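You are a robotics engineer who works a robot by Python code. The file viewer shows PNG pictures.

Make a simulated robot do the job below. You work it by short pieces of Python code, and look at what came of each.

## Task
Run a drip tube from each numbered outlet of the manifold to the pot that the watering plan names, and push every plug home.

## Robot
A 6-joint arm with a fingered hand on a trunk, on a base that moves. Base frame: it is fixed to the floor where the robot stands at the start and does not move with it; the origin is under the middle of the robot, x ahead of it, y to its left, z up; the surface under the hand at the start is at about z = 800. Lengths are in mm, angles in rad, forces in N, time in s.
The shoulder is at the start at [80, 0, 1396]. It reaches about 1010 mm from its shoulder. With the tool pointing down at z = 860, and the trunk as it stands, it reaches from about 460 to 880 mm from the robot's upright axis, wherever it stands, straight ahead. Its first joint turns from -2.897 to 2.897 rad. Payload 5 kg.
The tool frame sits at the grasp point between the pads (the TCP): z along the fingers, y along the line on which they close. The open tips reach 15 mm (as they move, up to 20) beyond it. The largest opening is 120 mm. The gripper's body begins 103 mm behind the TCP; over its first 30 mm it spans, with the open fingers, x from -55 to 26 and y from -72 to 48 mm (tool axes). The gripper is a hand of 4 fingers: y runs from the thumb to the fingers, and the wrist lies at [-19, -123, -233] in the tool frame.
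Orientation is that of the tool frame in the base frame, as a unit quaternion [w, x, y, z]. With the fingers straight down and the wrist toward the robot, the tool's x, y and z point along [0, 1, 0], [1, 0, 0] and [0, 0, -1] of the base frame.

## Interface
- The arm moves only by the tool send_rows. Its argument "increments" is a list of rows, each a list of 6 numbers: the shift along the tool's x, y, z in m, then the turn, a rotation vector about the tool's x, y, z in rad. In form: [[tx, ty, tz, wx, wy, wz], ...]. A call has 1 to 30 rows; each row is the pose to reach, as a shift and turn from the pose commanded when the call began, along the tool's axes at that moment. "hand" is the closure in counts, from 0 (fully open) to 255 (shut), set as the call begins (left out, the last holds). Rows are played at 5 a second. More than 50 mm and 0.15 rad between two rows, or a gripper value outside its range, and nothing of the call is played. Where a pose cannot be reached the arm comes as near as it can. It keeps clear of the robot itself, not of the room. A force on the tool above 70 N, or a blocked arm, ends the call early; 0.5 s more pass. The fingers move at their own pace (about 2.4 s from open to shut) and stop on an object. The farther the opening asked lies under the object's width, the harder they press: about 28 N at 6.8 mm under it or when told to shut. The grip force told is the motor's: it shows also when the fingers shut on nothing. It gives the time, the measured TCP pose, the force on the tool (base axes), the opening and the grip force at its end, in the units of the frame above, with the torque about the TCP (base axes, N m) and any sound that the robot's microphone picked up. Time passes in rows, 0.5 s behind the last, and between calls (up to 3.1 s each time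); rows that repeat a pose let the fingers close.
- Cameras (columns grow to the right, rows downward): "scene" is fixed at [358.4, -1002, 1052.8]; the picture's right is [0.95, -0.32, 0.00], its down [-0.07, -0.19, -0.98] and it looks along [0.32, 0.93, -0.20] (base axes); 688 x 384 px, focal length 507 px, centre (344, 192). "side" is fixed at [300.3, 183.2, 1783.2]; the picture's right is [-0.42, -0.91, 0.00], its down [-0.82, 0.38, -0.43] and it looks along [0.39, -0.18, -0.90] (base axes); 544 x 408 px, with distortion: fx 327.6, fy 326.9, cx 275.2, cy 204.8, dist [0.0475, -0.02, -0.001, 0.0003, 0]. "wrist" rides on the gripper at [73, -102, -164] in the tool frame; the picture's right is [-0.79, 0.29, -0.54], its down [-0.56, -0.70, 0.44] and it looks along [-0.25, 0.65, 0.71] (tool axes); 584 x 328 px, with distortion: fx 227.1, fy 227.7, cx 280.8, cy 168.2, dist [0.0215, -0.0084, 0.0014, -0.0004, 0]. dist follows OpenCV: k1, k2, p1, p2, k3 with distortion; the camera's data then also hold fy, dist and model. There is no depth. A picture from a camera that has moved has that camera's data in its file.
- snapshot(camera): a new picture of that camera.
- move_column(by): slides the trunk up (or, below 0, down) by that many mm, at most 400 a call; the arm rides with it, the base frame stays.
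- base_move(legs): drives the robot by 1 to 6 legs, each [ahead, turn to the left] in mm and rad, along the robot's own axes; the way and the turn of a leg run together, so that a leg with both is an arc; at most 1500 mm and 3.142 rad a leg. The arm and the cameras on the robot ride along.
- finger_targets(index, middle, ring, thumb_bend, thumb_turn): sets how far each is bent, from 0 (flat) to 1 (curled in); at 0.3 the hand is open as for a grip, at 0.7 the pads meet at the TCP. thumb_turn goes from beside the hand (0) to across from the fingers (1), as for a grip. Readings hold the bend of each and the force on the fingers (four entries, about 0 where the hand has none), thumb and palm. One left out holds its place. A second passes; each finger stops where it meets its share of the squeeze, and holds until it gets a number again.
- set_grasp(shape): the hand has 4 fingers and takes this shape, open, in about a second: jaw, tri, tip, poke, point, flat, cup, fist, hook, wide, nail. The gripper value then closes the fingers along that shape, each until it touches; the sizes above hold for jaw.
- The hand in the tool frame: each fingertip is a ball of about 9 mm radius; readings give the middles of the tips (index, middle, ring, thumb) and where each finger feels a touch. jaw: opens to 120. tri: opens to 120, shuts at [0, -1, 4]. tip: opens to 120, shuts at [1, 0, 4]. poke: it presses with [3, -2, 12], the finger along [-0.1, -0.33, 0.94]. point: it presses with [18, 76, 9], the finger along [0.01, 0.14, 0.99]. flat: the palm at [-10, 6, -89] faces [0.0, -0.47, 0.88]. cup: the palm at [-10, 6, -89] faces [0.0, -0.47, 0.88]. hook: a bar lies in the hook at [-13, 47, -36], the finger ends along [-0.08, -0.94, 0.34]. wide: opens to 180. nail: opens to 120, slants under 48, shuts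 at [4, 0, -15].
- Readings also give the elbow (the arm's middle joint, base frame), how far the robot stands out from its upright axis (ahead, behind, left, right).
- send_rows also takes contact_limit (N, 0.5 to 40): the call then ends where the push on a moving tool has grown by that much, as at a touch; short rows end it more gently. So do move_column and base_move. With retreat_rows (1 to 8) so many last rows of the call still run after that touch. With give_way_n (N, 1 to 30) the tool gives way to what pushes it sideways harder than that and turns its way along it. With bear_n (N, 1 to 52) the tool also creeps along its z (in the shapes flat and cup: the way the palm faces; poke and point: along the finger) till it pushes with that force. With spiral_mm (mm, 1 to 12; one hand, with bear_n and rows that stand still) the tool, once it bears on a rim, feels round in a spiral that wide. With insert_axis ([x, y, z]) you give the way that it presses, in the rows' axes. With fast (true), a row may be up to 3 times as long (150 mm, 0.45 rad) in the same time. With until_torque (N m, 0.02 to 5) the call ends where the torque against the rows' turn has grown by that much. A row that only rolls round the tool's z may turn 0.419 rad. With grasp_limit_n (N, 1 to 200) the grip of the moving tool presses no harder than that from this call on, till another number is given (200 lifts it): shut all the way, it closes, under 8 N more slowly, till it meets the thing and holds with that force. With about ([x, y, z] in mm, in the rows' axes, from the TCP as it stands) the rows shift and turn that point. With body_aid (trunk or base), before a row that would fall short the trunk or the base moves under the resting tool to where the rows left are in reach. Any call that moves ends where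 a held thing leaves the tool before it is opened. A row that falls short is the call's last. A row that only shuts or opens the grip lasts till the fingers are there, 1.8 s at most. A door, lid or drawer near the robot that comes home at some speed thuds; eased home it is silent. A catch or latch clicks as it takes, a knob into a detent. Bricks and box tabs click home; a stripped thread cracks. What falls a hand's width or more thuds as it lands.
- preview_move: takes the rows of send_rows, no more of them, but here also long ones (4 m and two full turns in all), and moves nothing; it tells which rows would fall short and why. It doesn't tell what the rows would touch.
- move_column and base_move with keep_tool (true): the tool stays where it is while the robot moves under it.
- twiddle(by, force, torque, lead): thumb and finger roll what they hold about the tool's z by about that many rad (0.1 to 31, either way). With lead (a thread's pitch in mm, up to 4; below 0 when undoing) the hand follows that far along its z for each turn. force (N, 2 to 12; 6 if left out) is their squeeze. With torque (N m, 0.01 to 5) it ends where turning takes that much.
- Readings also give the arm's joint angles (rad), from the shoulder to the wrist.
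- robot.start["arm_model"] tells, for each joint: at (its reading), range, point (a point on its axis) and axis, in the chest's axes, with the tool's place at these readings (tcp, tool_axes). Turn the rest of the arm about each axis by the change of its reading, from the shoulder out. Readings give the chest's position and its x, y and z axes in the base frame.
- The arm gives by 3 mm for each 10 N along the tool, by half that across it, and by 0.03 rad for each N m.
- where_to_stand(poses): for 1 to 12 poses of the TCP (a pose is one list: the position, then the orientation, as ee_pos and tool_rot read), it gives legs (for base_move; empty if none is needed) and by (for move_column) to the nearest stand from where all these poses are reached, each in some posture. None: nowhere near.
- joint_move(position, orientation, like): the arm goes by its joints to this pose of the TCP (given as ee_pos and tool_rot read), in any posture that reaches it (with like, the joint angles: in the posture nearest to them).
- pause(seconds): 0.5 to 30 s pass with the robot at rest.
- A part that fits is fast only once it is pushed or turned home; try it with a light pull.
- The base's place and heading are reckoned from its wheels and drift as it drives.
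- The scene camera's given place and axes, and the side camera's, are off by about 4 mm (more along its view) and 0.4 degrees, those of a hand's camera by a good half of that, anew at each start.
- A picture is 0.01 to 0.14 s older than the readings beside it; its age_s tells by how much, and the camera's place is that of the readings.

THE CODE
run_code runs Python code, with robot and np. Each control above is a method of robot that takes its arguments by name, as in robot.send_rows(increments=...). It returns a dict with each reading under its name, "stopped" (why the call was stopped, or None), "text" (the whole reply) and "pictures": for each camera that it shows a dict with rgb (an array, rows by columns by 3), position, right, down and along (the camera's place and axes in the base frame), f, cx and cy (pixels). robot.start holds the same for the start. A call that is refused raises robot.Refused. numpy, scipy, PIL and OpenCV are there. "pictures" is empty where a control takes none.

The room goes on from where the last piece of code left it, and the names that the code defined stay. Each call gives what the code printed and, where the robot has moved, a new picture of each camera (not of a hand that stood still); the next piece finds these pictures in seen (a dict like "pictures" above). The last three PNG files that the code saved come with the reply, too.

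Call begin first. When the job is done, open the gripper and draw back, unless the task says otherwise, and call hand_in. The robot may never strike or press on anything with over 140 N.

Request:
begin()

```text
The code runs in /workdir/runs/start0.
time: 0.0
ee_pos: [589.6, -85.2, 1031.7]
tool_rot: [0.0, 0.707, 0.707, 0.0]
force: [0.5, 0.1, -0.3]
ft_torque: [0.0, -0.01, -0.01]
opening: 119.6
grip_force: 0.1
shape: jaw
bend: [0.3, 0.3, 0.3, 0.3, 0.97]
finger forces: [0.0, 0.0, 0.0, 0.0, 0.0, 0.0]
fingertips: [[8.4, 68.2, 4.0], [-13.2, 68.9, 4.4], [-35.7, 68.3, -0.8], [-0.1, -69.2, 2.2]]
joint angles: [0.264, 0.312, 0.0, 2.171, 0.164, -1.85, -0.166]
elbow: [234.9, -40.5, 1019.9]
trunk travel left (down, up): [-675.0, 165.0]
robot x, y, heading: [-0.2, -2.4, 0.003]
stands out: [681.0, 296.0, 338.0, 338.0]
chest position: [-0.7, 0.1, 1396.6]
chest axes: [[1.0, 0.0, -0.0001], [0.0, 1.0, 0.0], [0.0001, 0.0, 1.0]]
at 0 s; pictures: scene, wrist, side
```

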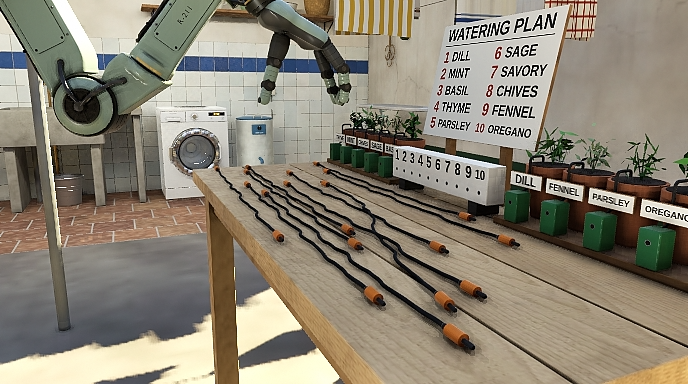

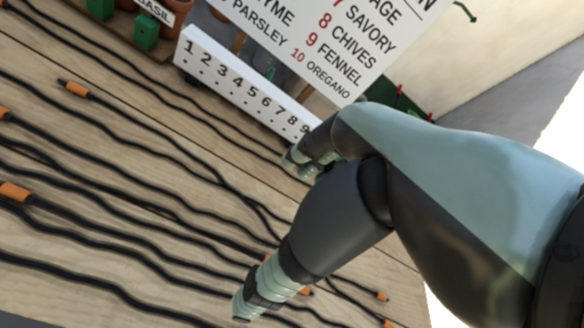

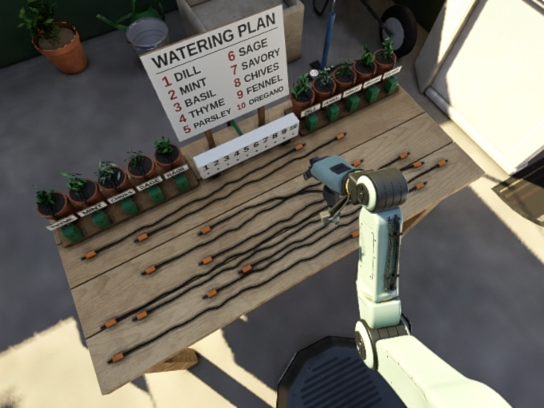

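```python
import numpy as np, cv2
from PIL import Image
s=robot.start
for k,v in s.items():
    if k not in('pictures',): print(k, v)
for k,p in s['pictures'].items():
    print(k,{a:(b if a!='rgb' else b.shape) for a,b in p.items()})
def up(img,f=2,box=None,name='a.png'):
    if box is not None: img=img[box[1]:box[3],box[0]:box[2]]
    im=cv2.resize(img,None,fx=f,fy=f,interpolation=cv2.INTER_CUBIC)
    Image.fromarray(im).save(name)
up(s['pictures']['scene']['rgb'],2.5,name='scene.png')
up(s['pictures']['side']['rgb'],3,name='side.png')
up(s['pictures']['wrist']['rgb'],2.5,name='wrist.png')
```

```text
stopped None
text time: 0.0
ee_pos: [589.6, -85.2, 1031.7]
tool_rot: [0.0, 0.707, 0.707, 0.0]
force: [0.5, 0.1, -0.3]
ft_torque: [0.0, -0.01, -0.01]
opening: 119.6
grip_force: 0.1
shape: jaw
bend: [0.3, 0.3, 0.3, 0.3, 0.97]
finger forces: [0.0, 0.0, 0.0, 0.0, 0.0, 0.0]
fingertips: [[8.4, 68.2, 4.0], [-13.2, 68.9, 4.4], [-35.7, 68.3, -0.8], [-0.1, -69.2, 2.2]]
joint angles: [0.264, 0.312, 0.0, 2.171, 0.164, -1.85, -0.166]
elbow: [234.9, -40.5, 1019.9]
trunk travel left (down, up): [-675.0, 165.0]
robot x, y, heading: [-0.2, -2.4, 0.003]
stands out: [681.0, 296.0, 338.0, 338.0]
chest position: [-0.7, 0.1, 1396.6]
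chest axes: [[1.0, 0.0, -0.0001], [0.0, 1.0, 0.0], [0.0001, 0.0, 1.0]]
time 0.0
ee_pos [589.6, -85.2, 1031.7]
tool_rot [0.0, 0.707, 0.707, 0.0]
force [0.5, 0.1, -0.3]
ft_torque [0.0, -0.01, -0.01]
opening 119.6
grip_force 0.1
shape jaw
bend [0.3, 0.3, 0.3, 0.3, 0.97]
finger forces [0.0, 0.0, 0.0, 0.0, 0.0, 0.0]
fingertips [[8.4, 68.2, 4.0], [-13.2, 68.9, 4.4], [-35.7, 68.3, -0.8], [-0.1, -69.2, 2.2]]
joint angles [0.264, 0.312, 0.0, 2.171, 0.164, -1.85, -0.166]
elbow [234.9, -40.5, 1019.9]
trunk travel left (down, up) [-675.0, 165.0]
robot x, y, heading [-0.2, -2.4, 0.003]
stands out [681.0, 296.0, 338.0, 338.0]
chest position [-0.7, 0.1, 1396.6]
chest axes [[1.0, 0.0, -0.0001], [0.0, 1.0, 0.0], [0.0001, 0.0, 1.0]]
arm_model {'at': [0.2632, 0.31172, 0.0, 2.17154, 0.16336, -1.85075, -0.1665], 'range': [[-2.86234, 2.86234], [-1.15192, 2.16421], [0.0, 0.0], [0.03491, 2.56563], [-2.86234, 2.86234], [-2.00713, 2.00713], [-3.00197, 3.00197]], 'point': [[79.9, 0.0, 105.1], [79.9, 0.0, 0.1], [116.1, -9.7, -116.2], [236.0, -42.0, -375.5], [329.8, -67.3, -313.2], [466.4, -104.1, -130.4], [508.5, -104.1, -186.3]], 'axis': [[0.0001, 0.0, -1.0], [-0.2602, -0.9655, 0.0], [0.0, 0.0, 0.0], [-0.2602, -0.9655, 0.0], [0.5907, -0.1592, 0.7911], [-0.1325, -0.9862, -0.0995], [0.6018, -0.0002, -0.7986]], 'slides': [False, False, False, False, False, False, False], 'tcp': [589.3, -84.7, -363.4], 'tool_axes': [[0.0001, 1.0, -0.0002], [1.0, -0.0001, 0.0], [0.0, -0.0002, -1.0]]}
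scene {'position': array([  358.4, -1002. ,  1052.8]), 'right': array([ 0.946 , -0.3243,  0.    ]), 'down': array([-0.0661, -0.1929, -0.979 ]), 'along': array([ 0.3175,  0.9261, -0.2039]), 'f': 507.2, 'cx': 344.0, 'cy': 192.0, 'age_s': 0.119, 'rgb': (384, 688, 3)}
wrist {'position': array([ 488.2,  -12. , 1197.2]), 'right': array([ 0.288 , -0.7884,  0.5435]), 'down': array([-0.6999, -0.5606, -0.4425]), 'along': array([ 0.6535, -0.2531, -0.7133]), 'f': 227.1, 'cx': 280.8, 'cy': 168.2, 'fy': 227.7, 'dist': array([ 0.0215, -0.0084,  0.0014, -0.0004,  0.    ]), 'model': 'radial', 'age_s': 0.032, 'rgb': (328, 584, 3)}
side {'position': array([ 300.3,  183.2, 1783.2]), 'right': array([-0.4233, -0.906 ,  0.    ]), 'down': array([-0.8192,  0.3828, -0.427 ]), 'along': array([ 0.3869, -0.1807, -0.9043]), 'f': 327.6, 'cx': 275.2, 'cy': 204.8, 'fy': 326.9, 'dist': array([ 0.0475, -0.02  , -0.001 ,  0.0003,  0.    ]), 'model': 'radial', 'age_s': 0.107, 'rgb': (408, 544, 3)}
at 0 s; pictures: scene.png, side.png, wrist.png
```

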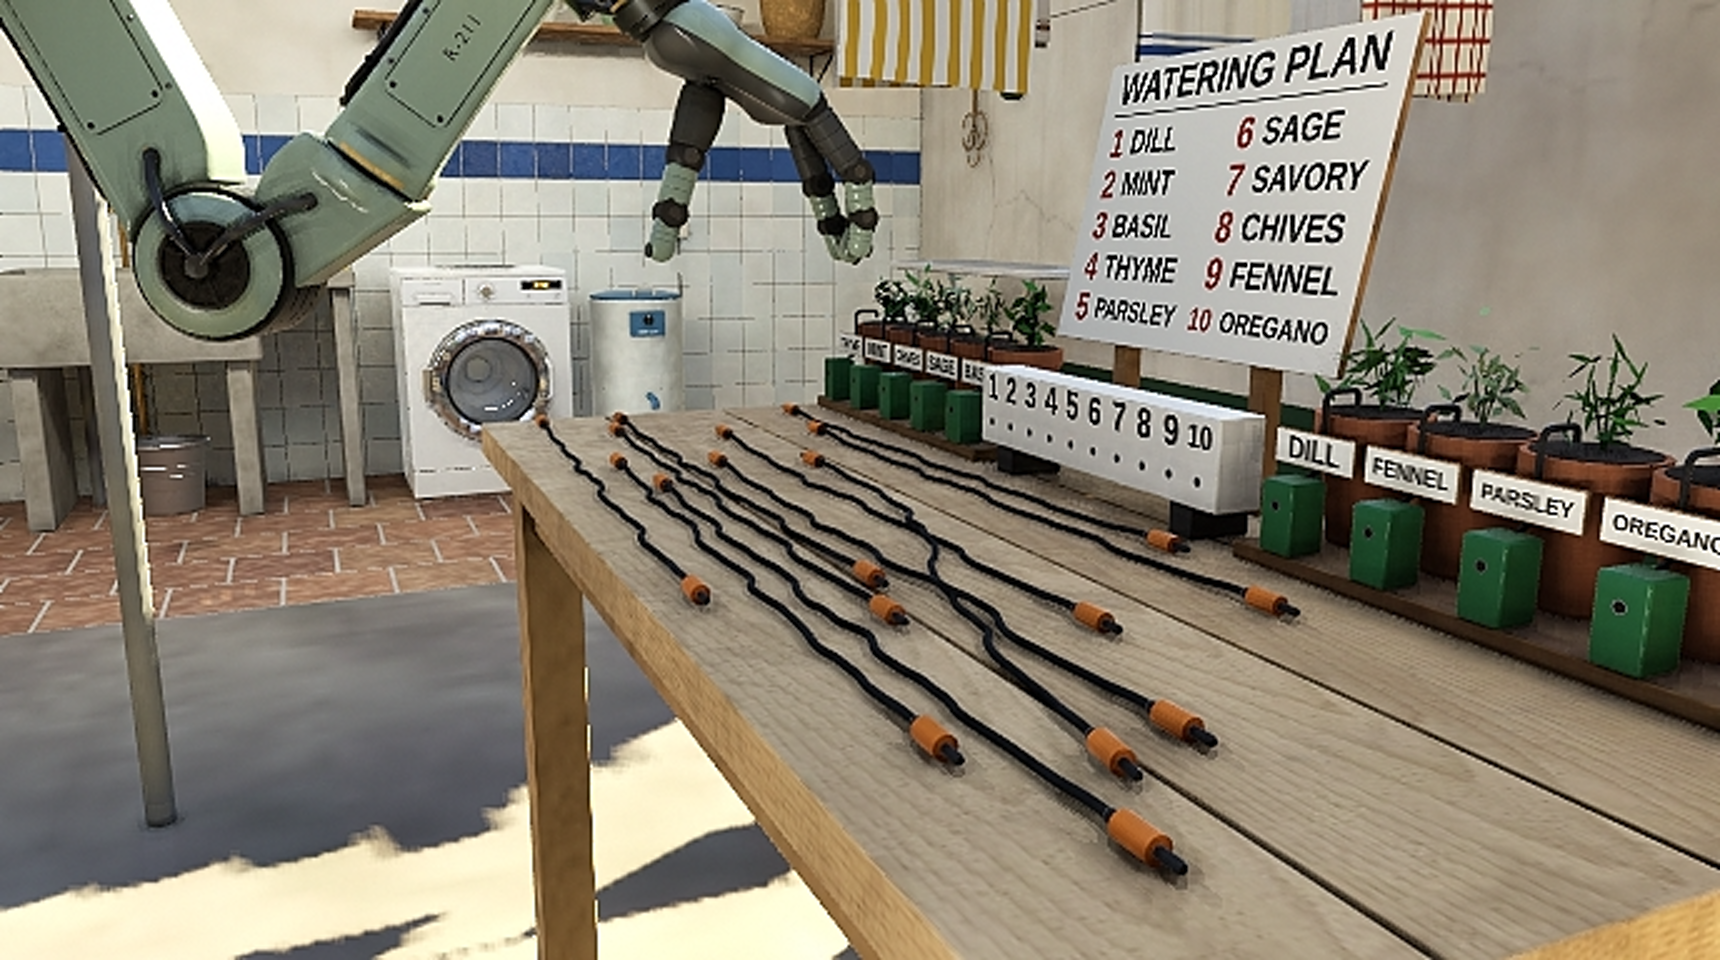

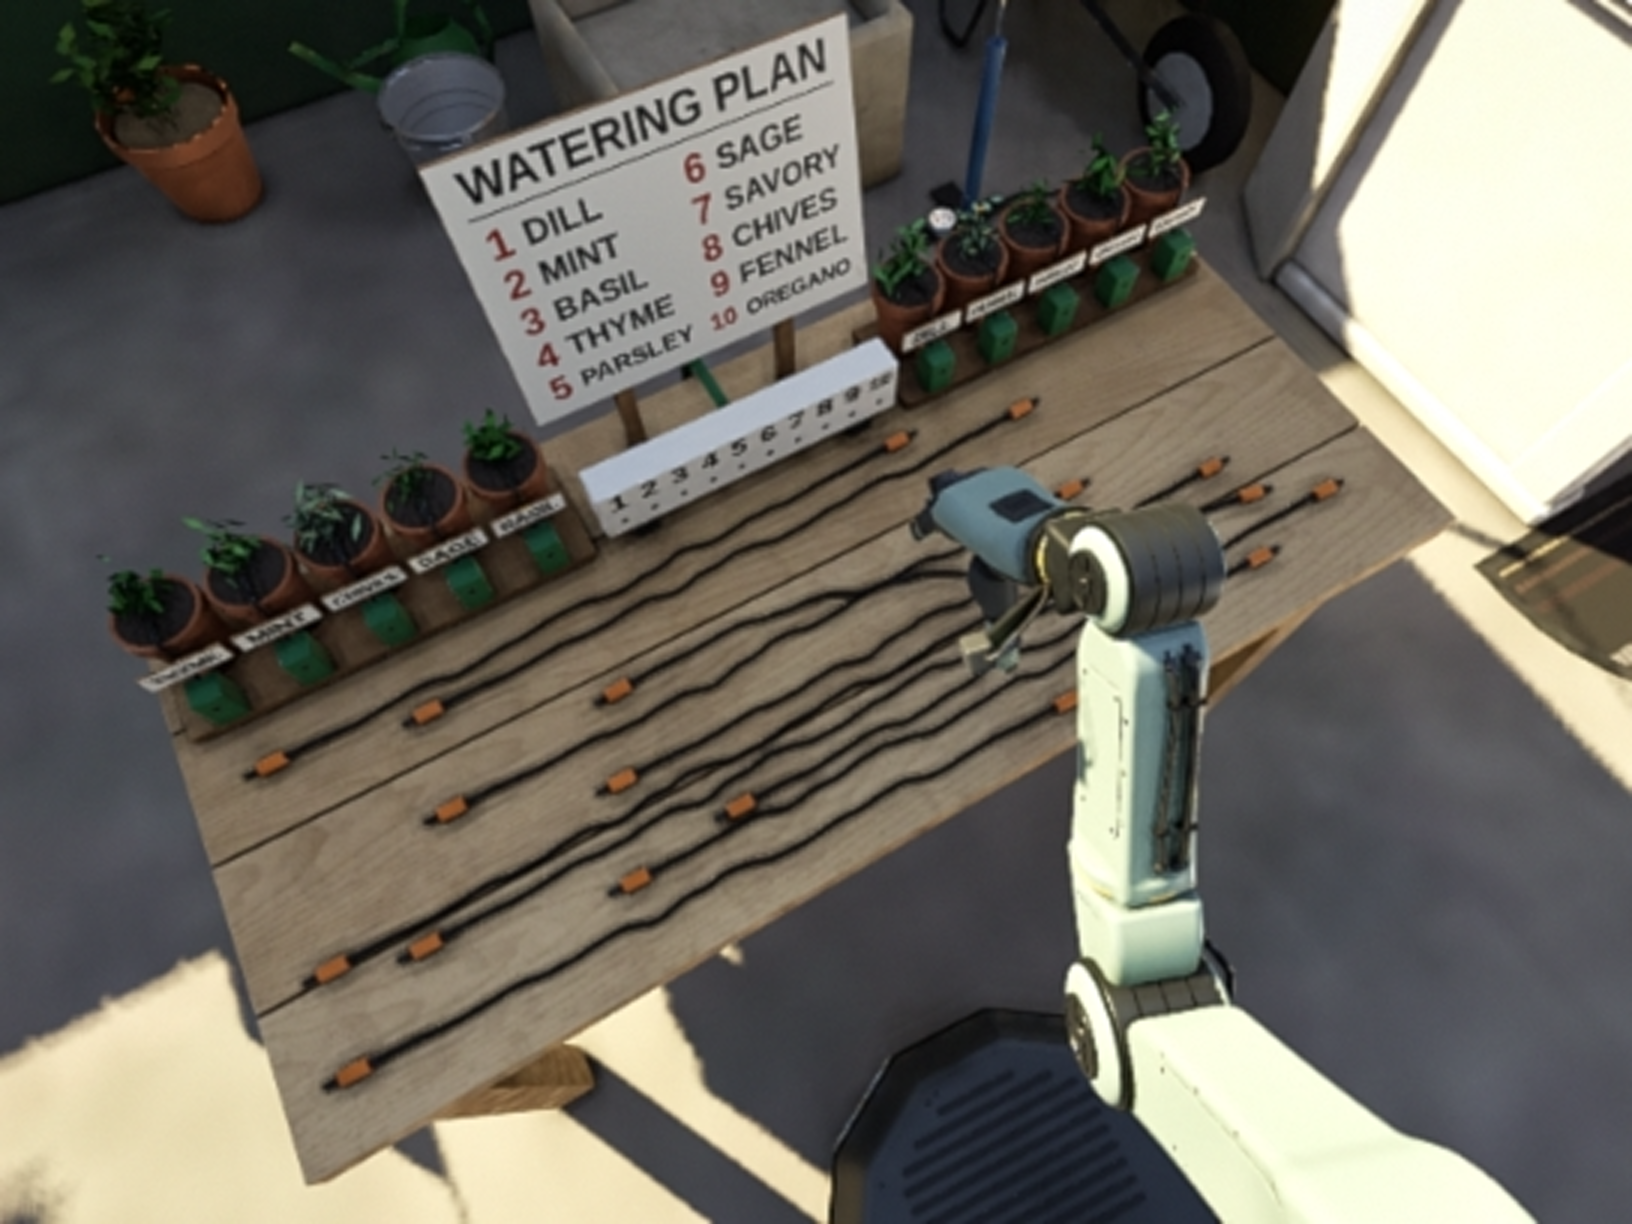

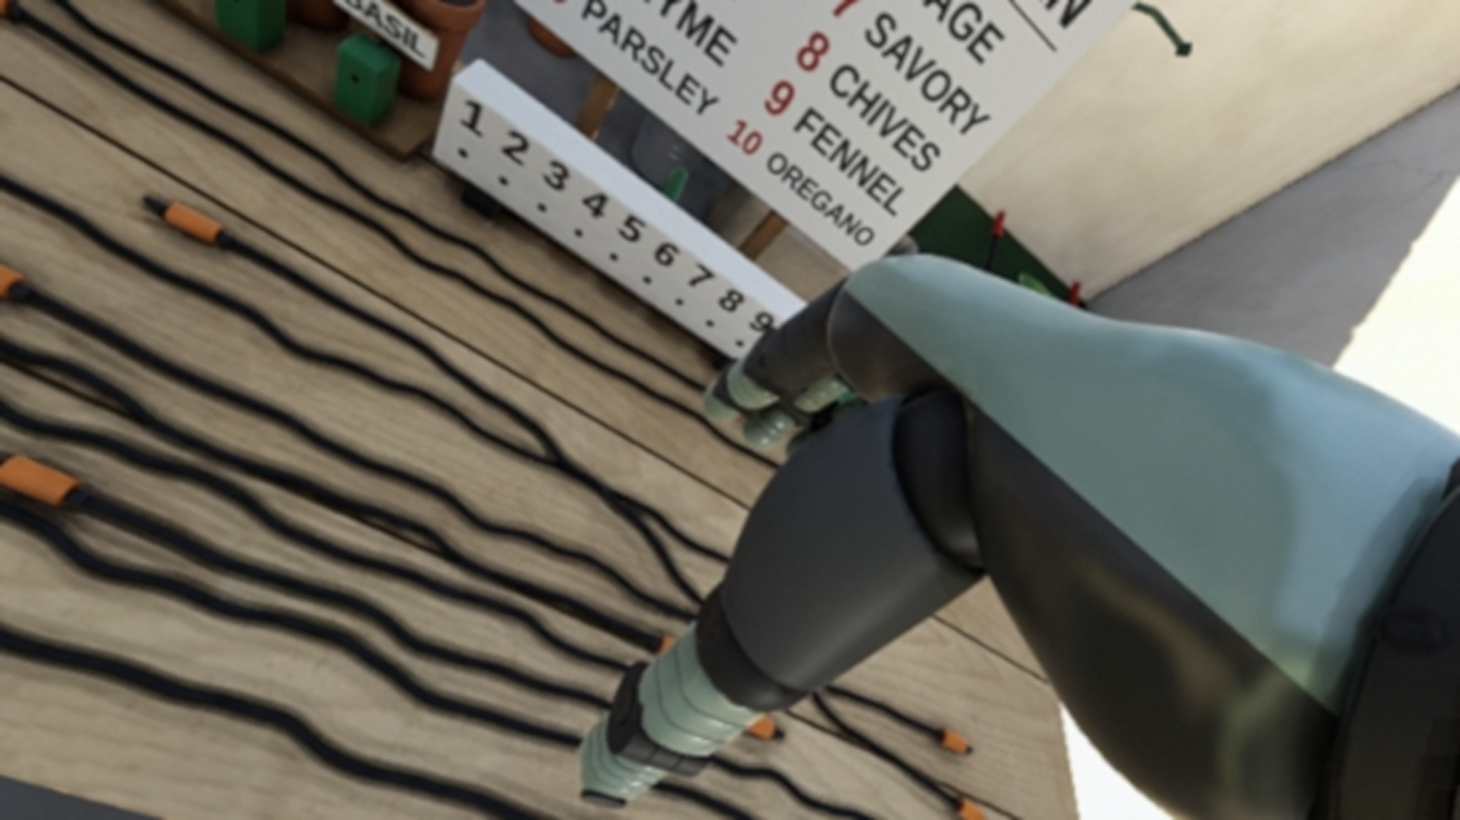

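```python
lib='''
import numpy as np, cv2, time, pickle
from PIL import Image
from scipy.spatial.transform import Rotation as Rot
np.set_printoptions(precision=2,suppress=True,linewidth=160)
def KD(p):
    K=np.array([[p['f'],0,p['cx']],[0,p.get('fy',p['f']),p['cy']],[0,0,1.]])
    return K,np.array(p.get('dist',np.zeros(5)),float)
def camR(p):
    M=np.array([p['right'],p['down'],p['along']],float)
    u,_,vt=np.linalg.svd(M); return u@vt
def proj(p,X):
    X=np.asarray(X,float); sh=X.shape[:-1]
    c=(X.reshape(-1,3)-p['position'])@camR(p).T
    K,d=KD(p)
    x=c[:,0]/c[:,2]; y=c[:,1]/c[:,2]; r2=x*x+y*y
    r2c=np.minimum(r2,3.5)
    k=1+d[0]*r2c+d[1]*r2c**2
    xd=x*k+2*d[2]*x*y+d[3]*(r2+2*x*x); yd=y*k+d[2]*(r2+2*y*y)+2*d[3]*x*y
    uv=np.stack([K[0,0]*xd+K[0,2],K[1,1]*yd+K[1,2]],-1)-PIXOFF
    uv[c[:,2]<=1]=-1e4
    return uv.reshape(sh+(2,))
PIXOFF=0.5
def ray(p,uv):
    uv=np.asarray(uv,float); sh=uv.shape[:-1]
    K,d=KD(p)
    n=cv2.undistortPointsIter((uv.reshape(-1,1,2)+PIXOFF),K,d,None,None,(3,50,1e-9)).reshape(-1,2)
    v=np.c_[n,np.ones(len(n))]@camR(p)
    v/=np.linalg.norm(v,axis=1,keepdims=True)
    return v.reshape(sh+(3,))
def onz(p,uv,z):
    v=ray(p,uv); t=(z-p['position'][2])/v[...,2]
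    return p['position']+v*t[...,None]
def onplane(p,uv,P0,n):
    v=ray(p,uv); t=((np.asarray(P0)-p['position'])@n)/(v@n)
    return p['position']+v*np.asarray(t)[...,None]
def tri(obs):
    A=np.zeros((3,3));b=np.zeros(3)
    for p,uv in obs:
        v=ray(p,uv); M=np.eye(3)-np.outer(v,v); A+=M; b+=M@p['position']
    X=np.linalg.solve(A,b)
    return X,[float(np.linalg.norm(proj(p,X)-uv).round(2)) for p,uv in obs]
def save(img,name): Image.fromarray(np.ascontiguousarray(img)).save(name)
def up(img,f=2,box=None,name=None):
    if box is not None: img=img[max(0,box[1]):box[3],max(0,box[0]):box[2]]
    im=cv2.resize(img,None,fx=f,fy=f,interpolation=cv2.INTER_CUBIC)
    if name: save(im,name)
    return im
def ortho(p,z=803,xr=(300,1000),yr=(-750,750),s=1.0,grid=100,name=None):
    xs=xr[1]-np.arange(int((xr[1]-xr[0])*s))/s; ys=yr[1]-np.arange(int((yr[1]-yr[0])*s))/s
    X,Y=np.meshgrid(xs,ys,indexing='ij')
    uv=proj(p,np.stack([X,Y,np.full_like(X,z)],-1)).astype(np.float32)
    im=cv2.remap(p['rgb'],uv[...,0],uv[...,1],cv2.INTER_CUBIC)
    if grid:
        for x in range(int(np.ceil(xr[0]/grid)*grid),int(xr[1])+1,grid):
            r=int((xr[1]-x)*s); cv2.putText(im,str(x),(0,r+4),0,0.4,(255,255,0),1)
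            for y in range(int(np.ceil(yr[0]/grid)*grid),int(yr[1])+1,grid):
                c=int((yr[1]-y)*s); cv2.drawMarker(im,(c,r),(0,255,255),0,5,1)
        for y in range(int(np.ceil(yr[0]/grid)*grid),int(yr[1])+1,grid):
            c=int((yr[1]-y)*s); cv2.putText(im,str(y),(c-12,12),0,0.4,(255,255,0),1)
    if name: save(im,name)
    return im
def q2R(q): return Rot.from_quat([q[1],q[2],q[3],q[0]]).as_matrix()
def R2q(R):
    x,y,z,w=Rot.from_matrix(R).as_quat(); return [float(w),float(x),float(y),float(z)]
def rv(v): return Rot.from_rotvec(np.asarray(v,float)).as_matrix()
def Rz(d): return rv([0,0,np.radians(d)])
def Ry(d): return rv([0,np.radians(d),0])
def Rx(d): return rv([np.radians(d),0,0])
'''
open('lib0.py','w').write(lib); exec(lib)
P0=robot.start['pictures']
ortho(P0['side'],name='o1.png'); ortho(P0['scene'],name='o2.png');
# manifold holes
sc=P0['scene'];sd=P0['side'];wr=P0['wrist']
print(tri([(sc,(np.array([991,422])+.5)/2.5-.5),(sd,(np.array([625,520])+.5)/3-.5),(wr,(np.array([463,153])+.5)/2.5-.5)]))
print(tri([(sc,(np.array([1197,482])+.5)/2.5-.5),(sd,(np.array([879,401])+.5)/3-.5)]))
print(tri([(sc,(np.array([1140,838])+.5)/2.5-.5),(sd,(np.array([1325,490])+.5)/3-.5)]))
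print(tri([(sc,(np.array([541,423])+.5)/2.5-.5),(sd,(np.array([353,1072])+.5)/3-.5)]))
print(tri([(sc,(np.array([812,459])+.5)/2.5-.5),(sd,(np.array([618,690])+.5)/3-.5),(wr,(np.array([193,222])+.5)/2.5-.5)]))
```

```text
(array([894.09, 147.66, 850.3 ]), [0.76, 0.42, 0.25])
(array([ 920.07, -175.58,  850.88]), [0.74, 0.41])
(array([ 615.49, -598.14,  810.26]), [0.55, 0.16])
(array([486.14, 559.44, 806.58]), [0.16, 0.19])
(array([727.94, 225.16, 808.21]), [0.29, 0.49, 0.97])
at 0 s; pictures: o1.png, o2.png
```

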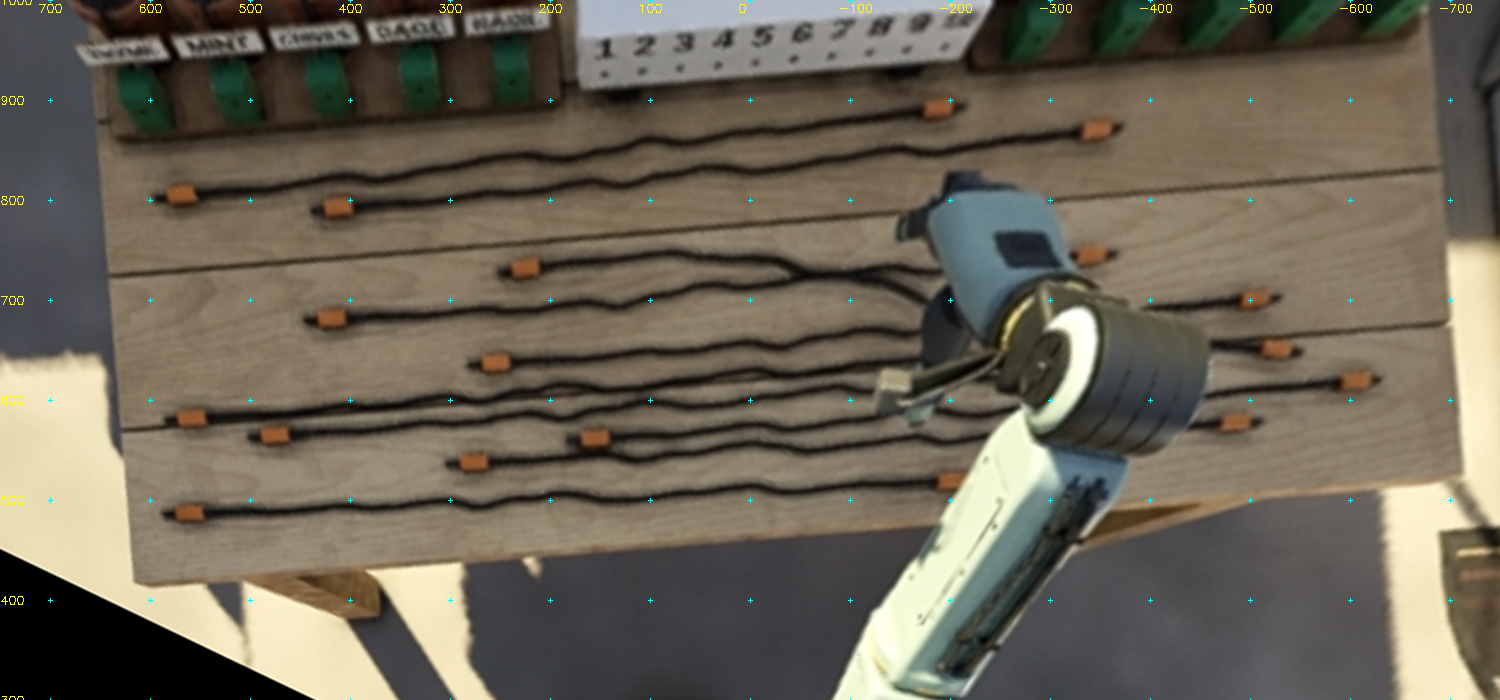

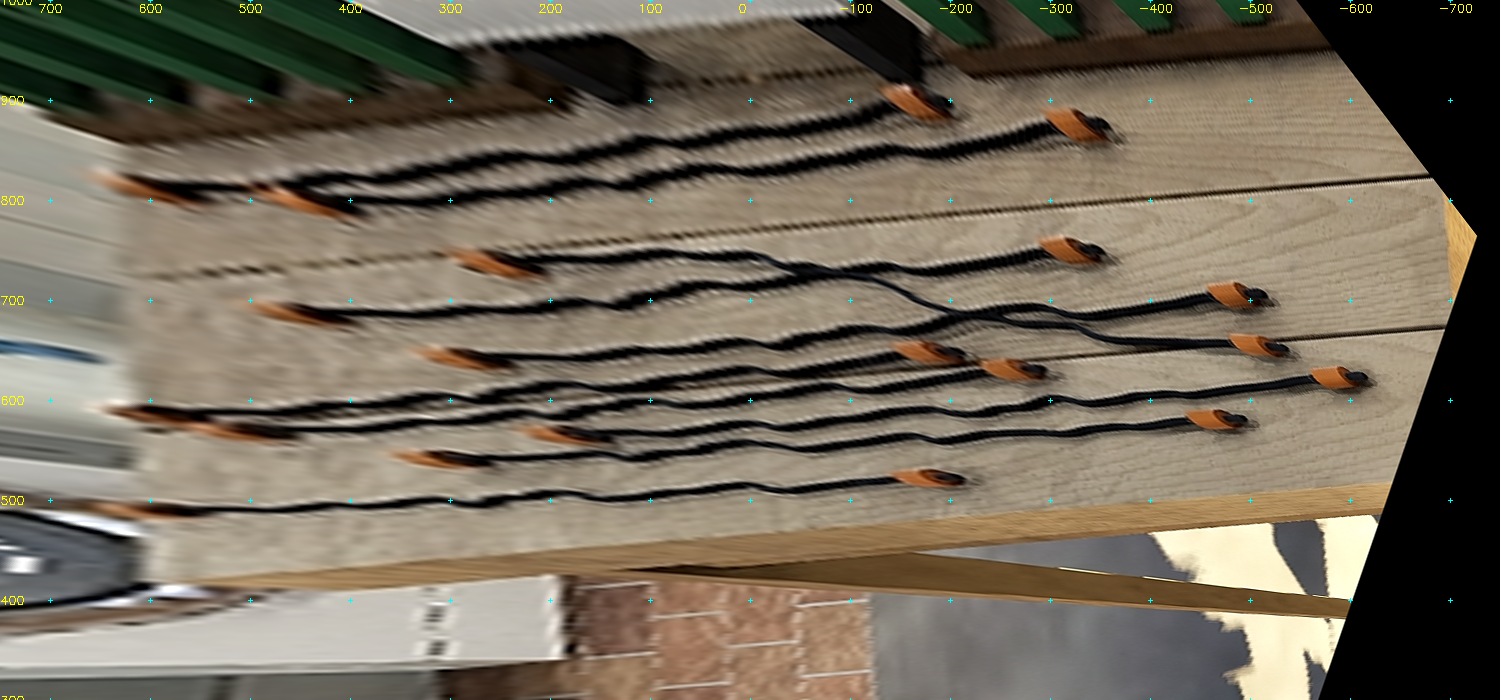

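```python
def brief(r,keys=('time','ee_pos','tool_rot','force','ft_torque','opening','grip_force','stopped')):
    print({k:r.get(k) for k in keys})
def hold(n=1,**kw): return robot.send_rows(increments=[[0]*6]*n,**kw)
ims=[];wims=[]
for sh in ['tri','tip','nail']:
    r=robot.set_grasp(shape=sh)
    print(sh,'open',r['opening'],r['bend'],r['fingertips'])
    for h in [150,215,255]:
        r=hold(4,hand=h)
        print('  ',h,r['opening'],r['bend'],r['fingertips'],r['ee_pos'],r['time'])
        if h==215:
            ims.append(up(r['pictures']['scene']['rgb'],4,(230,0,370,125)))
            wims.append(r['pictures']['wrist']['rgb'])
print(r['text'])
save(np.hstack(ims),'a.png'); save(np.hstack(wims),'b.png')
```

```text
tri open 118.3 [0.31, 0.3, 0.94, 0.3, 0.97] [[11.3, 68.3, 3.8], [-10.7, 69.3, 5.1], [-33.0, -8.0, -63.4], [0.3, -70.1, 1.9]]
   150 49.2 [0.53, 0.54, 0.95, 0.54, 1.0] [[10.8, 33.9, 4.3], [-12.1, 32.1, 4.6], [-33.5, -7.8, -65.3], [0.5, -34.4, 4.0]] [589.6, -85.2, 1031.7] 3.2
   215 18.9 [0.63, 0.64, 0.95, 0.63, 1.0] [[11.8, 17.3, 4.2], [-12.2, 18.7, 5.4], [-33.5, -7.8, -65.3], [-0.1, -20.6, 2.8]] [589.6, -85.2, 1031.7] 5.0
Traceback (most recent call last):
  File "code3", line 13, in <module>
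    ims.append(up(r['pictures']['scene']['rgb'],4,(230,0,370,125)))
                  ~~~~~~~~~~~~~^^^^^^^^^
KeyError: 'scene'
at 5 s; pictures: scene, wrist, side
```

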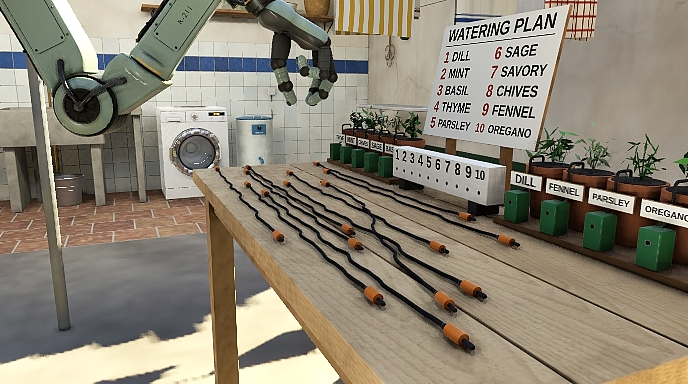

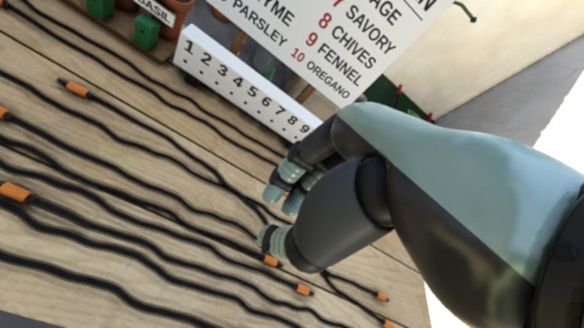

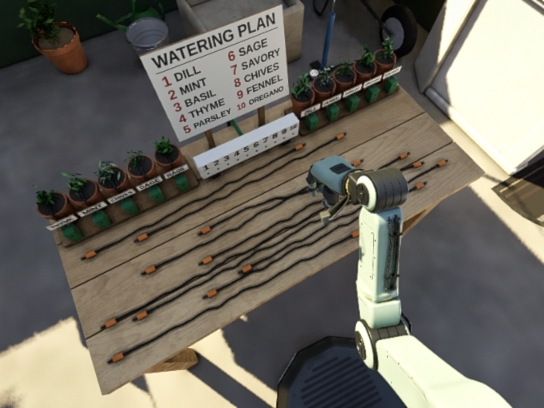

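```python
print(r['text']); print(r.keys())
def snap(c): 
    return robot.snapshot(camera=c)['pictures'][c]
ims=[up(snap('scene')['rgb'],4,(230,0,370,125))];wims=[up(snap('wrist')['rgb'],3,(220,120,380,300))]
for sh in ['tip','nail']:
    r=robot.set_grasp(shape=sh)
    print(sh,'open',r['opening'],r['bend'],r['fingertips'])
    for h in [150,190,222]:
        r=hold(4,hand=h)
        print('  ',h,r['opening'],r['bend'],r['fingertips'],r['ee_pos'],r['time'])
    ims.append(up(snap('scene')['rgb'],4,(230,0,370,125)))
    wims.append(up(snap('wrist')['rgb'],3,(220,120,380,300)))
save(np.hstack(ims),'a.png'); save(np.hstack(wims),'b.png')
```

```text
time: 5.0
ee_pos: [589.6, -85.2, 1031.7]
tool_rot: [0.0, 0.707, 0.707, 0.0]
force: [0.3, 0.9, -0.1]
mean force: [-0.16, -0.07, 0.15]
ft_torque: [0.03, 0.02, -0.02]
opening: 18.9
grip_force: 0.1
shape: tri
bend: [0.63, 0.64, 0.95, 0.63, 1.0]
finger forces: [0.0, 0.0, 0.1, 0.1, 0.1, 0.1]
fingertips: [[11.8, 17.3, 4.2], [-12.2, 18.7, 5.4], [-33.5, -7.8, -65.3], [-0.1, -20.6, 2.8]]
joint angles: [0.264, 0.312, 0.0, 2.171, 0.164, -1.85, -0.166]
elbow: [234.9, -40.5, 1019.9]
joints allow a turn about the tool's z of: [1.047, -0.698]
trunk travel left (down, up): [-675.0, 165.0]
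robot x, y, heading: [-0.2, -2.4, 0.003]
stands out: [656.0, 296.0, 338.0, 338.0]
chest position: [-0.7, 0.0, 1396.6]
chest axes: [[1.0, 0.0, 0.0], [0.0, 1.0, 0.0], [0.0, 0.0, 1.0]]
dict_keys(['stopped', 'text', 'time', 'ee_pos', 'tool_rot', 'force', 'mean force', 'ft_torque', 'opening', 'grip_force', 'shape', 'bend', 'finger forces', 'fingertips', 'joint angles', 'elbow', "joints allow a turn about the tool's z of", 'trunk travel left (down, up)', 'robot x, y, heading', 'stands out', 'chest position', 'chest axes', 'pictures'])
tip open 108.4 [0.31, 0.92, 0.95, 0.34, 0.98] [[1.1, 68.2, 3.1], [-12.0, -4.2, -54.1], [-33.5, -7.8, -65.3], [0.0, -69.5, 3.4]]
   150 49.0 [0.53, 0.93, 0.95, 0.54, 1.0] [[0.2, 32.8, 4.6], [-11.4, -4.1, -54.2], [-33.5, -7.8, -65.3], [-0.1, -34.6, 3.0]] [589.6, -85.2, 1031.7] 8.2
   190 31.6 [0.59, 0.93, 0.95, 0.6, 1.0] [[0.8, 23.6, 4.8], [-11.4, -4.1, -54.2], [-32.9, -7.3, -66.4], [0.1, -25.6, 2.5]] [589.6, -85.2, 1031.7] 9.8
   222 14.1 [0.64, 0.93, 0.95, 0.66, 1.0] [[2.5, 17.3, 5.9], [-10.8, -4.3, -55.3], [-32.7, -8.3, -64.8], [-0.5, -18.1, 4.3]] [589.6, -85.2, 1031.7] 11.7
nail open 109.3 [0.31, 0.93, 0.95, 0.33, 0.97] [[0.3, 67.2, 2.9], [-10.8, -4.3, -55.3], [-32.7, -8.3, -64.8], [-0.4, -69.2, 3.4]]
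   150 49.3 [0.62, 0.93, 0.95, 0.42, 1.0] [[2.2, 33.5, -14.9], [-10.8, -4.3, -55.3], [-32.7, -8.3, -64.8], [2.0, -35.2, -16.4]] [589.6, -85.2, 1031.7] 14.7
   190 30.8 [0.71, 0.93, 0.95, 0.48, 1.0] [[2.0, 25.1, -14.4], [-10.8, -3.9, -55.2], [-32.7, -8.3, -64.8], [2.2, -26.3, -16.5]] [589.6, -85.2, 1031.7] 16.5
   222 16.3 [0.73, 0.93, 0.95, 0.48, 1.0] [[5.3, 16.2, -14.7], [-10.4, -3.5, -55.8], [-32.7, -8.3, -64.8], [3.1, -18.4, -16.6]] [589.6, -85.2, 1031.7] 18.3
at 18 s; pictures: scene, wrist, side, a.png, b.png
```

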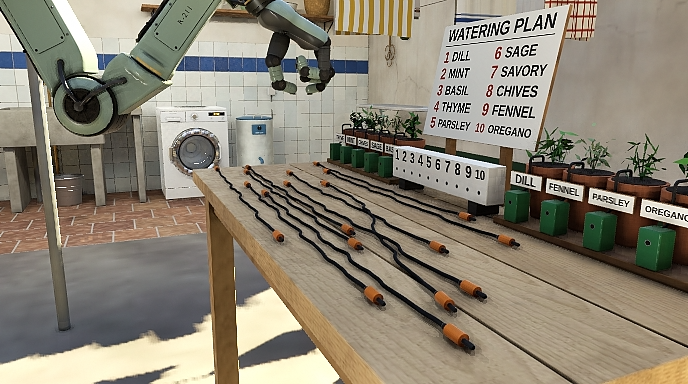

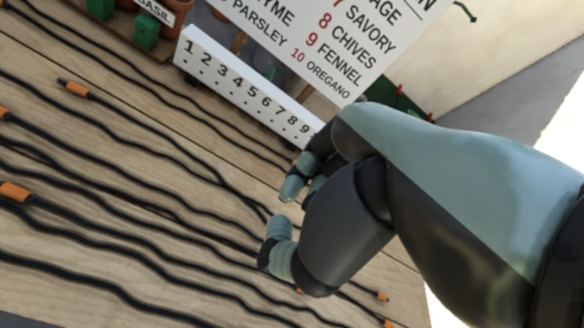

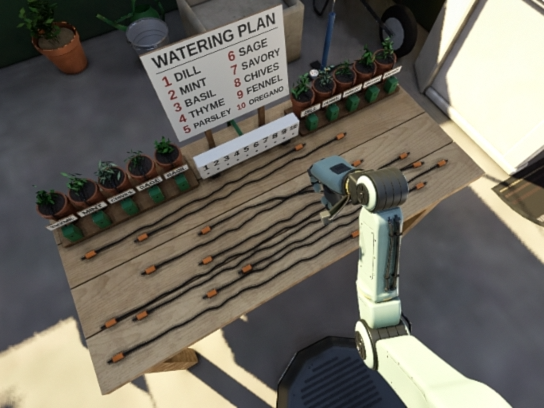

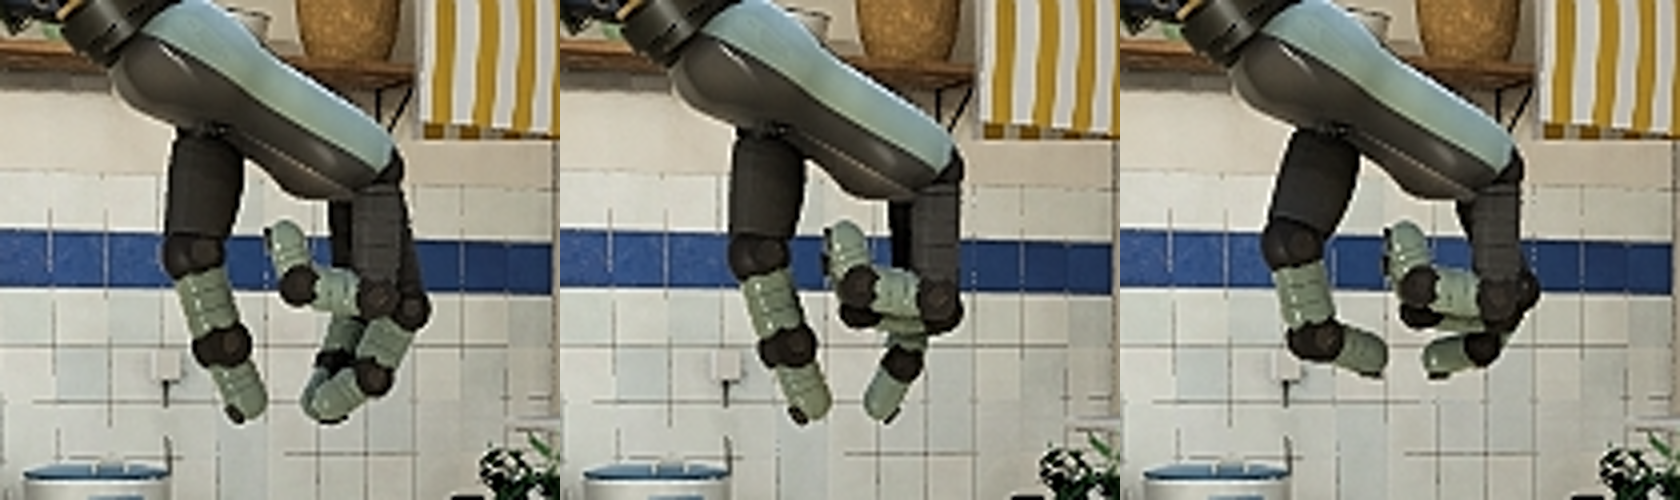

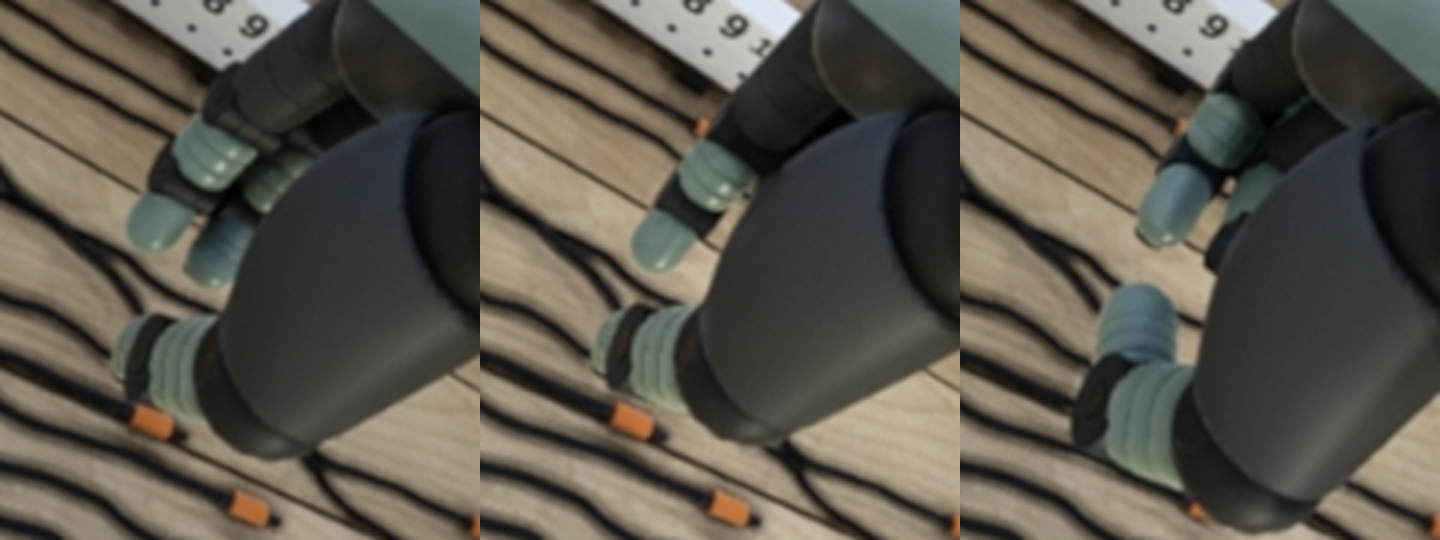

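```python
lib1='''
AM=robot.start['arm_model']
JI=[0,1,3,4,5,6]
_at=np.array(AM['at'])[JI]; _pt=np.array(AM['point'])[JI]; _ax=np.array(AM['axis'])[JI]; _ax=_ax/np.linalg.norm(_ax,axis=1,keepdims=True)
QR=np.array(AM['range'])[JI]
_u,_,_vt=np.linalg.svd(np.array(AM['tool_axes']).T); _R0=_u@_vt; _p0=np.array(AM['tcp'])
def _rod(a,t):
    K=np.array([[0,-a[2],a[1]],[a[2],0,-a[0]],[-a[1],a[0],0]]); return np.eye(3)+np.sin(t)*K+(1-np.cos(t))*K@K
def fk(q,full=False):
    R=np.eye(3);t=np.zeros(3);P=[];A=[]
    for i in range(6):
        P.append(R@_pt[i]+t);A.append(R@_ax[i])
        Ri=_rod(_ax[i],q[i]-_at[i]); t=t+R@(_pt[i]-Ri@_pt[i]); R=R@Ri
    if full: return R@_p0+t,R@_R0,np.array(P),np.array(A)
    return R@_p0+t,R@_R0
_W=_R0.T@(_pt[4]-_p0)
_L1=np.linalg.norm(_pt[2]-_pt[1]); _L2=np.linalg.norm(_pt[4]-_pt[2])
def _wrap(a): return (a+np.pi)%(2*np.pi)-np.pi
def _ang(ax,a,b):
    a=a-ax*(a@ax); b=b-ax*(b@ax); return np.arctan2(ax@np.cross(a,b),a@b)
def ik(p,R,flip=False):
    "chest frame, elbow down; returns q (may be out of range) or None, and wrist distance"
    w=p+R@_W; d=w-_pt[1]; D=np.linalg.norm(d)
    if D>_L1+_L2-0.5 or D<abs(_L1-_L2)+1: return None,D
    q=_at.copy()
    w0=_pt[4]-_pt[1]
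    q[0]=_wrap(_at[0]+_ang(_ax[0],w0,d))
    inter=lambda D:np.arccos((_L1**2+_L2**2-D*D)/(2*_L1*_L2))
    q[2]=_at[2]+inter(np.linalg.norm(w0))-inter(D)
    w1=_pt[2]+_rod(_ax[2],q[2]-_at[2])@(_pt[4]-_pt[2])-_pt[1]
    R1=_rod(_ax[0],q[0]-_at[0])
    q[1]=_at[1]+_ang(_ax[1],w1,R1.T@d)
    R3=R1@_rod(_ax[1],q[1]-_at[1])@_rod(_ax[2],q[2]-_at[2])
    M=R3.T@R@_R0.T
    f=M@_ax[5]
    a0=np.arccos(_ax[3]@_ax[5]); a1=np.arccos(np.clip(_ax[3]@f,-1,1))
    q[4]=(_at[4]+a0-a1) if not flip else (_at[4]+a0+a1)
    R5=_rod(_ax[4],q[4]-_at[4])
    q[3]=_wrap(_at[3]+_ang(_ax[3],R5@_ax[5],f))
    R45=_rod(_ax[3],q[3]-_at[3])@R5
    N=R45.T@M
    q[5]=_wrap(_at[5]+_ang(_ax[5],_ax[4],N@_ax[4]))
    return q,D
def margin(q): return float(np.min(np.minimum(q-QR[:,0],QR[:,1]-q)))
def ikw(p,R,stand):
    "stand=(x,y,heading,chest z)"
    Rb=rv([0,0,stand[2]]); return ik(Rb.T@(np.asarray(p,float)-np.array([stand[0],stand[1],stand[3]])),Rb.T@R)
def gripR(yaw,tilt,roll=0):
    "plug axis at yaw (deg); fingers tilted toward the nipple by tilt"
    return Rz(yaw)@Rx(roll)@Ry(-tilt)@np.array([[1,0,0],[0,-1,0],[0,0,-1.]])
'''
open('lib1.py','w').write(lib1); exec(lib1)
print(_W,_L1,_L2)
q,D=ik(_p0,_R0); print(q,_at,D)
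q=np.array([0.5,0.8,1.2,-.6,-1.2,1.0]); print(ik(*fk(q)))
YAW=4.6
def T2B(u,v,z): return Rz(YAW)@np.array([u,v,z],float)
# legs, table
for nm,uv in dict(legfoot=(590,1080),corner_fl=(308,1183),corner_fr=(1452,520)).items():
    z=0 if 'leg' in nm else 800
    X=onz(sd,(np.array(uv)+.5)/3-.5,z); print(nm,X,Rz(-YAW).T.T@X)
print('leg',onz(sc,(np.array([560,505])+.5)/2.5-.5,765))
for tilt in (0,20,30,45):
  print('tilt',tilt)
  for st in [(0,0,0,1396),(150,0,0.08,1396),(200,0,0.08,1300),(250,0,0.08,1350)]:
    out=[]
    for v in (500,150,75,-250,-340,-680):
        q,D=ikw(T2B(890,v,850),gripR(YAW,tilt),st)
        out.append('%d/%s'%(D,'--' if q is None else '%.2f(q5 %.2f,q6 %.2f)'%(margin(q),q[4],q[5])))
    print(st,out)
```

```text
[ -19.46 -122.9  -233.  ] 408.9089996564028 342.07393937568526
[ 0.26  0.31  2.17  0.16 -1.85 -0.17] [ 0.26  0.31  2.17  0.16 -1.85 -0.17] 421.0098692429904
(array([ 0.5,  0.8,  1.2, -0.6, -1.2,  1. ]), np.float64(661.2900050045948))
legfoot [464.22 528.4    0.  ] [505.11 489.47   0.  ]
corner_fl [419.11 615.91 800.  ] [467.15 580.31 800.  ]
corner_fr [ 525.7  -709.96  800.  ] [ 467.07 -749.83  800.  ]
leg [477.74 283.61 765.  ]
tilt 0
(0, 0, 0, 1396) ['1058/--', '895/--', '874/--', '859/--', '876/--', '1013/--']
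(150, 0, 0.08, 1396) ['955/--', '768/--', '743/0.39(q5 -1.62,q6 1.92)', '722/0.57(q5 -1.44,q6 1.45)', '742/0.48(q5 -1.26,q6 1.42)', '897/--']
(200, 0, 0.08, 1300) ['897/--', '693/-0.02(q5 -2.03,q6 1.80)', '665/-0.02(q5 -2.03,q6 1.65)', '639/0.24(q5 -1.76,q6 1.20)', '661/0.37(q5 -1.64,q6 1.12)', '830/--']
(250, 0, 0.08, 1350) ['881/--', '671/-0.03(q5 -2.04,q6 1.85)', '641/-0.02(q5 -2.03,q6 1.70)', '613/0.28(q5 -1.73,q6 1.21)', '635/0.40(q5 -1.61,q6 1.12)', '808/--']
tilt 20
(0, 0, 0, 1396) ['1007/--', '834/--', '812/--', '795/--', '814/--', '960/--']
(150, 0, 0.08, 1396) ['911/--', '713/0.43(q5 -1.58,q6 2.16)', '687/0.43(q5 -1.57,q6 2.02)', '664/0.73(q5 -1.27,q6 1.54)', '685/0.86(q5 -1.15,q6 1.44)', '851/--']
(200, 0, 0.08, 1300) ['853/--', '634/0.12(q5 -1.89,q6 1.94)', '604/0.15(q5 -1.86,q6 1.81)', '576/0.45(q5 -1.55,q6 1.34)', '599/0.56(q5 -1.45,q6 1.24)', '782/--']
(250, 0, 0.08, 1350) ['842/--', '618/0.13(q5 -1.88,q6 2.02)', '587/0.17(q5 -1.84,q6 1.89)', '555/0.52(q5 -1.49,q6 1.37)', '579/0.63(q5 -1.38,q6 1.24)', '765/--']
tilt 30
(0, 0, 0, 1396) ['989/--', '813/--', '790/--', '773/--', '792/--', '941/--']
(150, 0, 0.08, 1396) ['898/--', '696/0.50(q5 -1.51,q6 2.27)', '668/0.53(q5 -1.47,q6 2.14)', '645/0.88(q5 -1.13,q6 1.63)', '667/1.00(q5 -1.01,q6 1.51)', '836/--']
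(200, 0, 0.08, 1300) ['838/--', '614/0.22(q5 -1.79,q6 2.04)', '583/0.27(q5 -1.74,q6 1.92)', '553/0.60(q5 -1.40,q6 1.44)', '578/0.71(q5 -1.30,q6 1.32)', '766/--']
(250, 0, 0.08, 1350) ['831/--', '602/0.23(q5 -1.78,q6 2.14)', '570/0.29(q5 -1.72,q6 2.02)', '537/0.69(q5 -1.32,q6 1.47)', '562/0.79(q5 -1.22,q6 1.32)', '752/--']
tilt 45
(0, 0, 0, 1396) ['975/--', '795/--', '772/--', '754/--', '774/--', '926/--']
(150, 0, 0.08, 1396) ['889/--', '685/0.50(q5 -1.37,q6 2.51)', '657/0.62(q5 -1.30,q6 2.38)', '633/1.14(q5 -0.86,q6 1.84)', '656/1.19(q5 -0.74,q6 1.67)', '827/--']
(200, 0, 0.08, 1300) ['827/--', '599/0.39(q5 -1.61,q6 2.25)', '567/0.47(q5 -1.54,q6 2.14)', '537/0.80(q5 -1.13,q6 1.61)', '562/0.90(q5 -1.03,q6 1.45)', '754/--']
(250, 0, 0.08, 1350) ['825/--', '594/0.40(q5 -1.61,q6 2.37)', '561/0.48(q5 -1.52,q6 2.26)', '528/0.77(q5 -1.02,q6 1.65)', '554/0.87(q5 -0.92,q6 1.45)', '745/0.41(q5 -0.37,q6 0.66)']
at 18 s; pictures: none, as the robot has not moved
```

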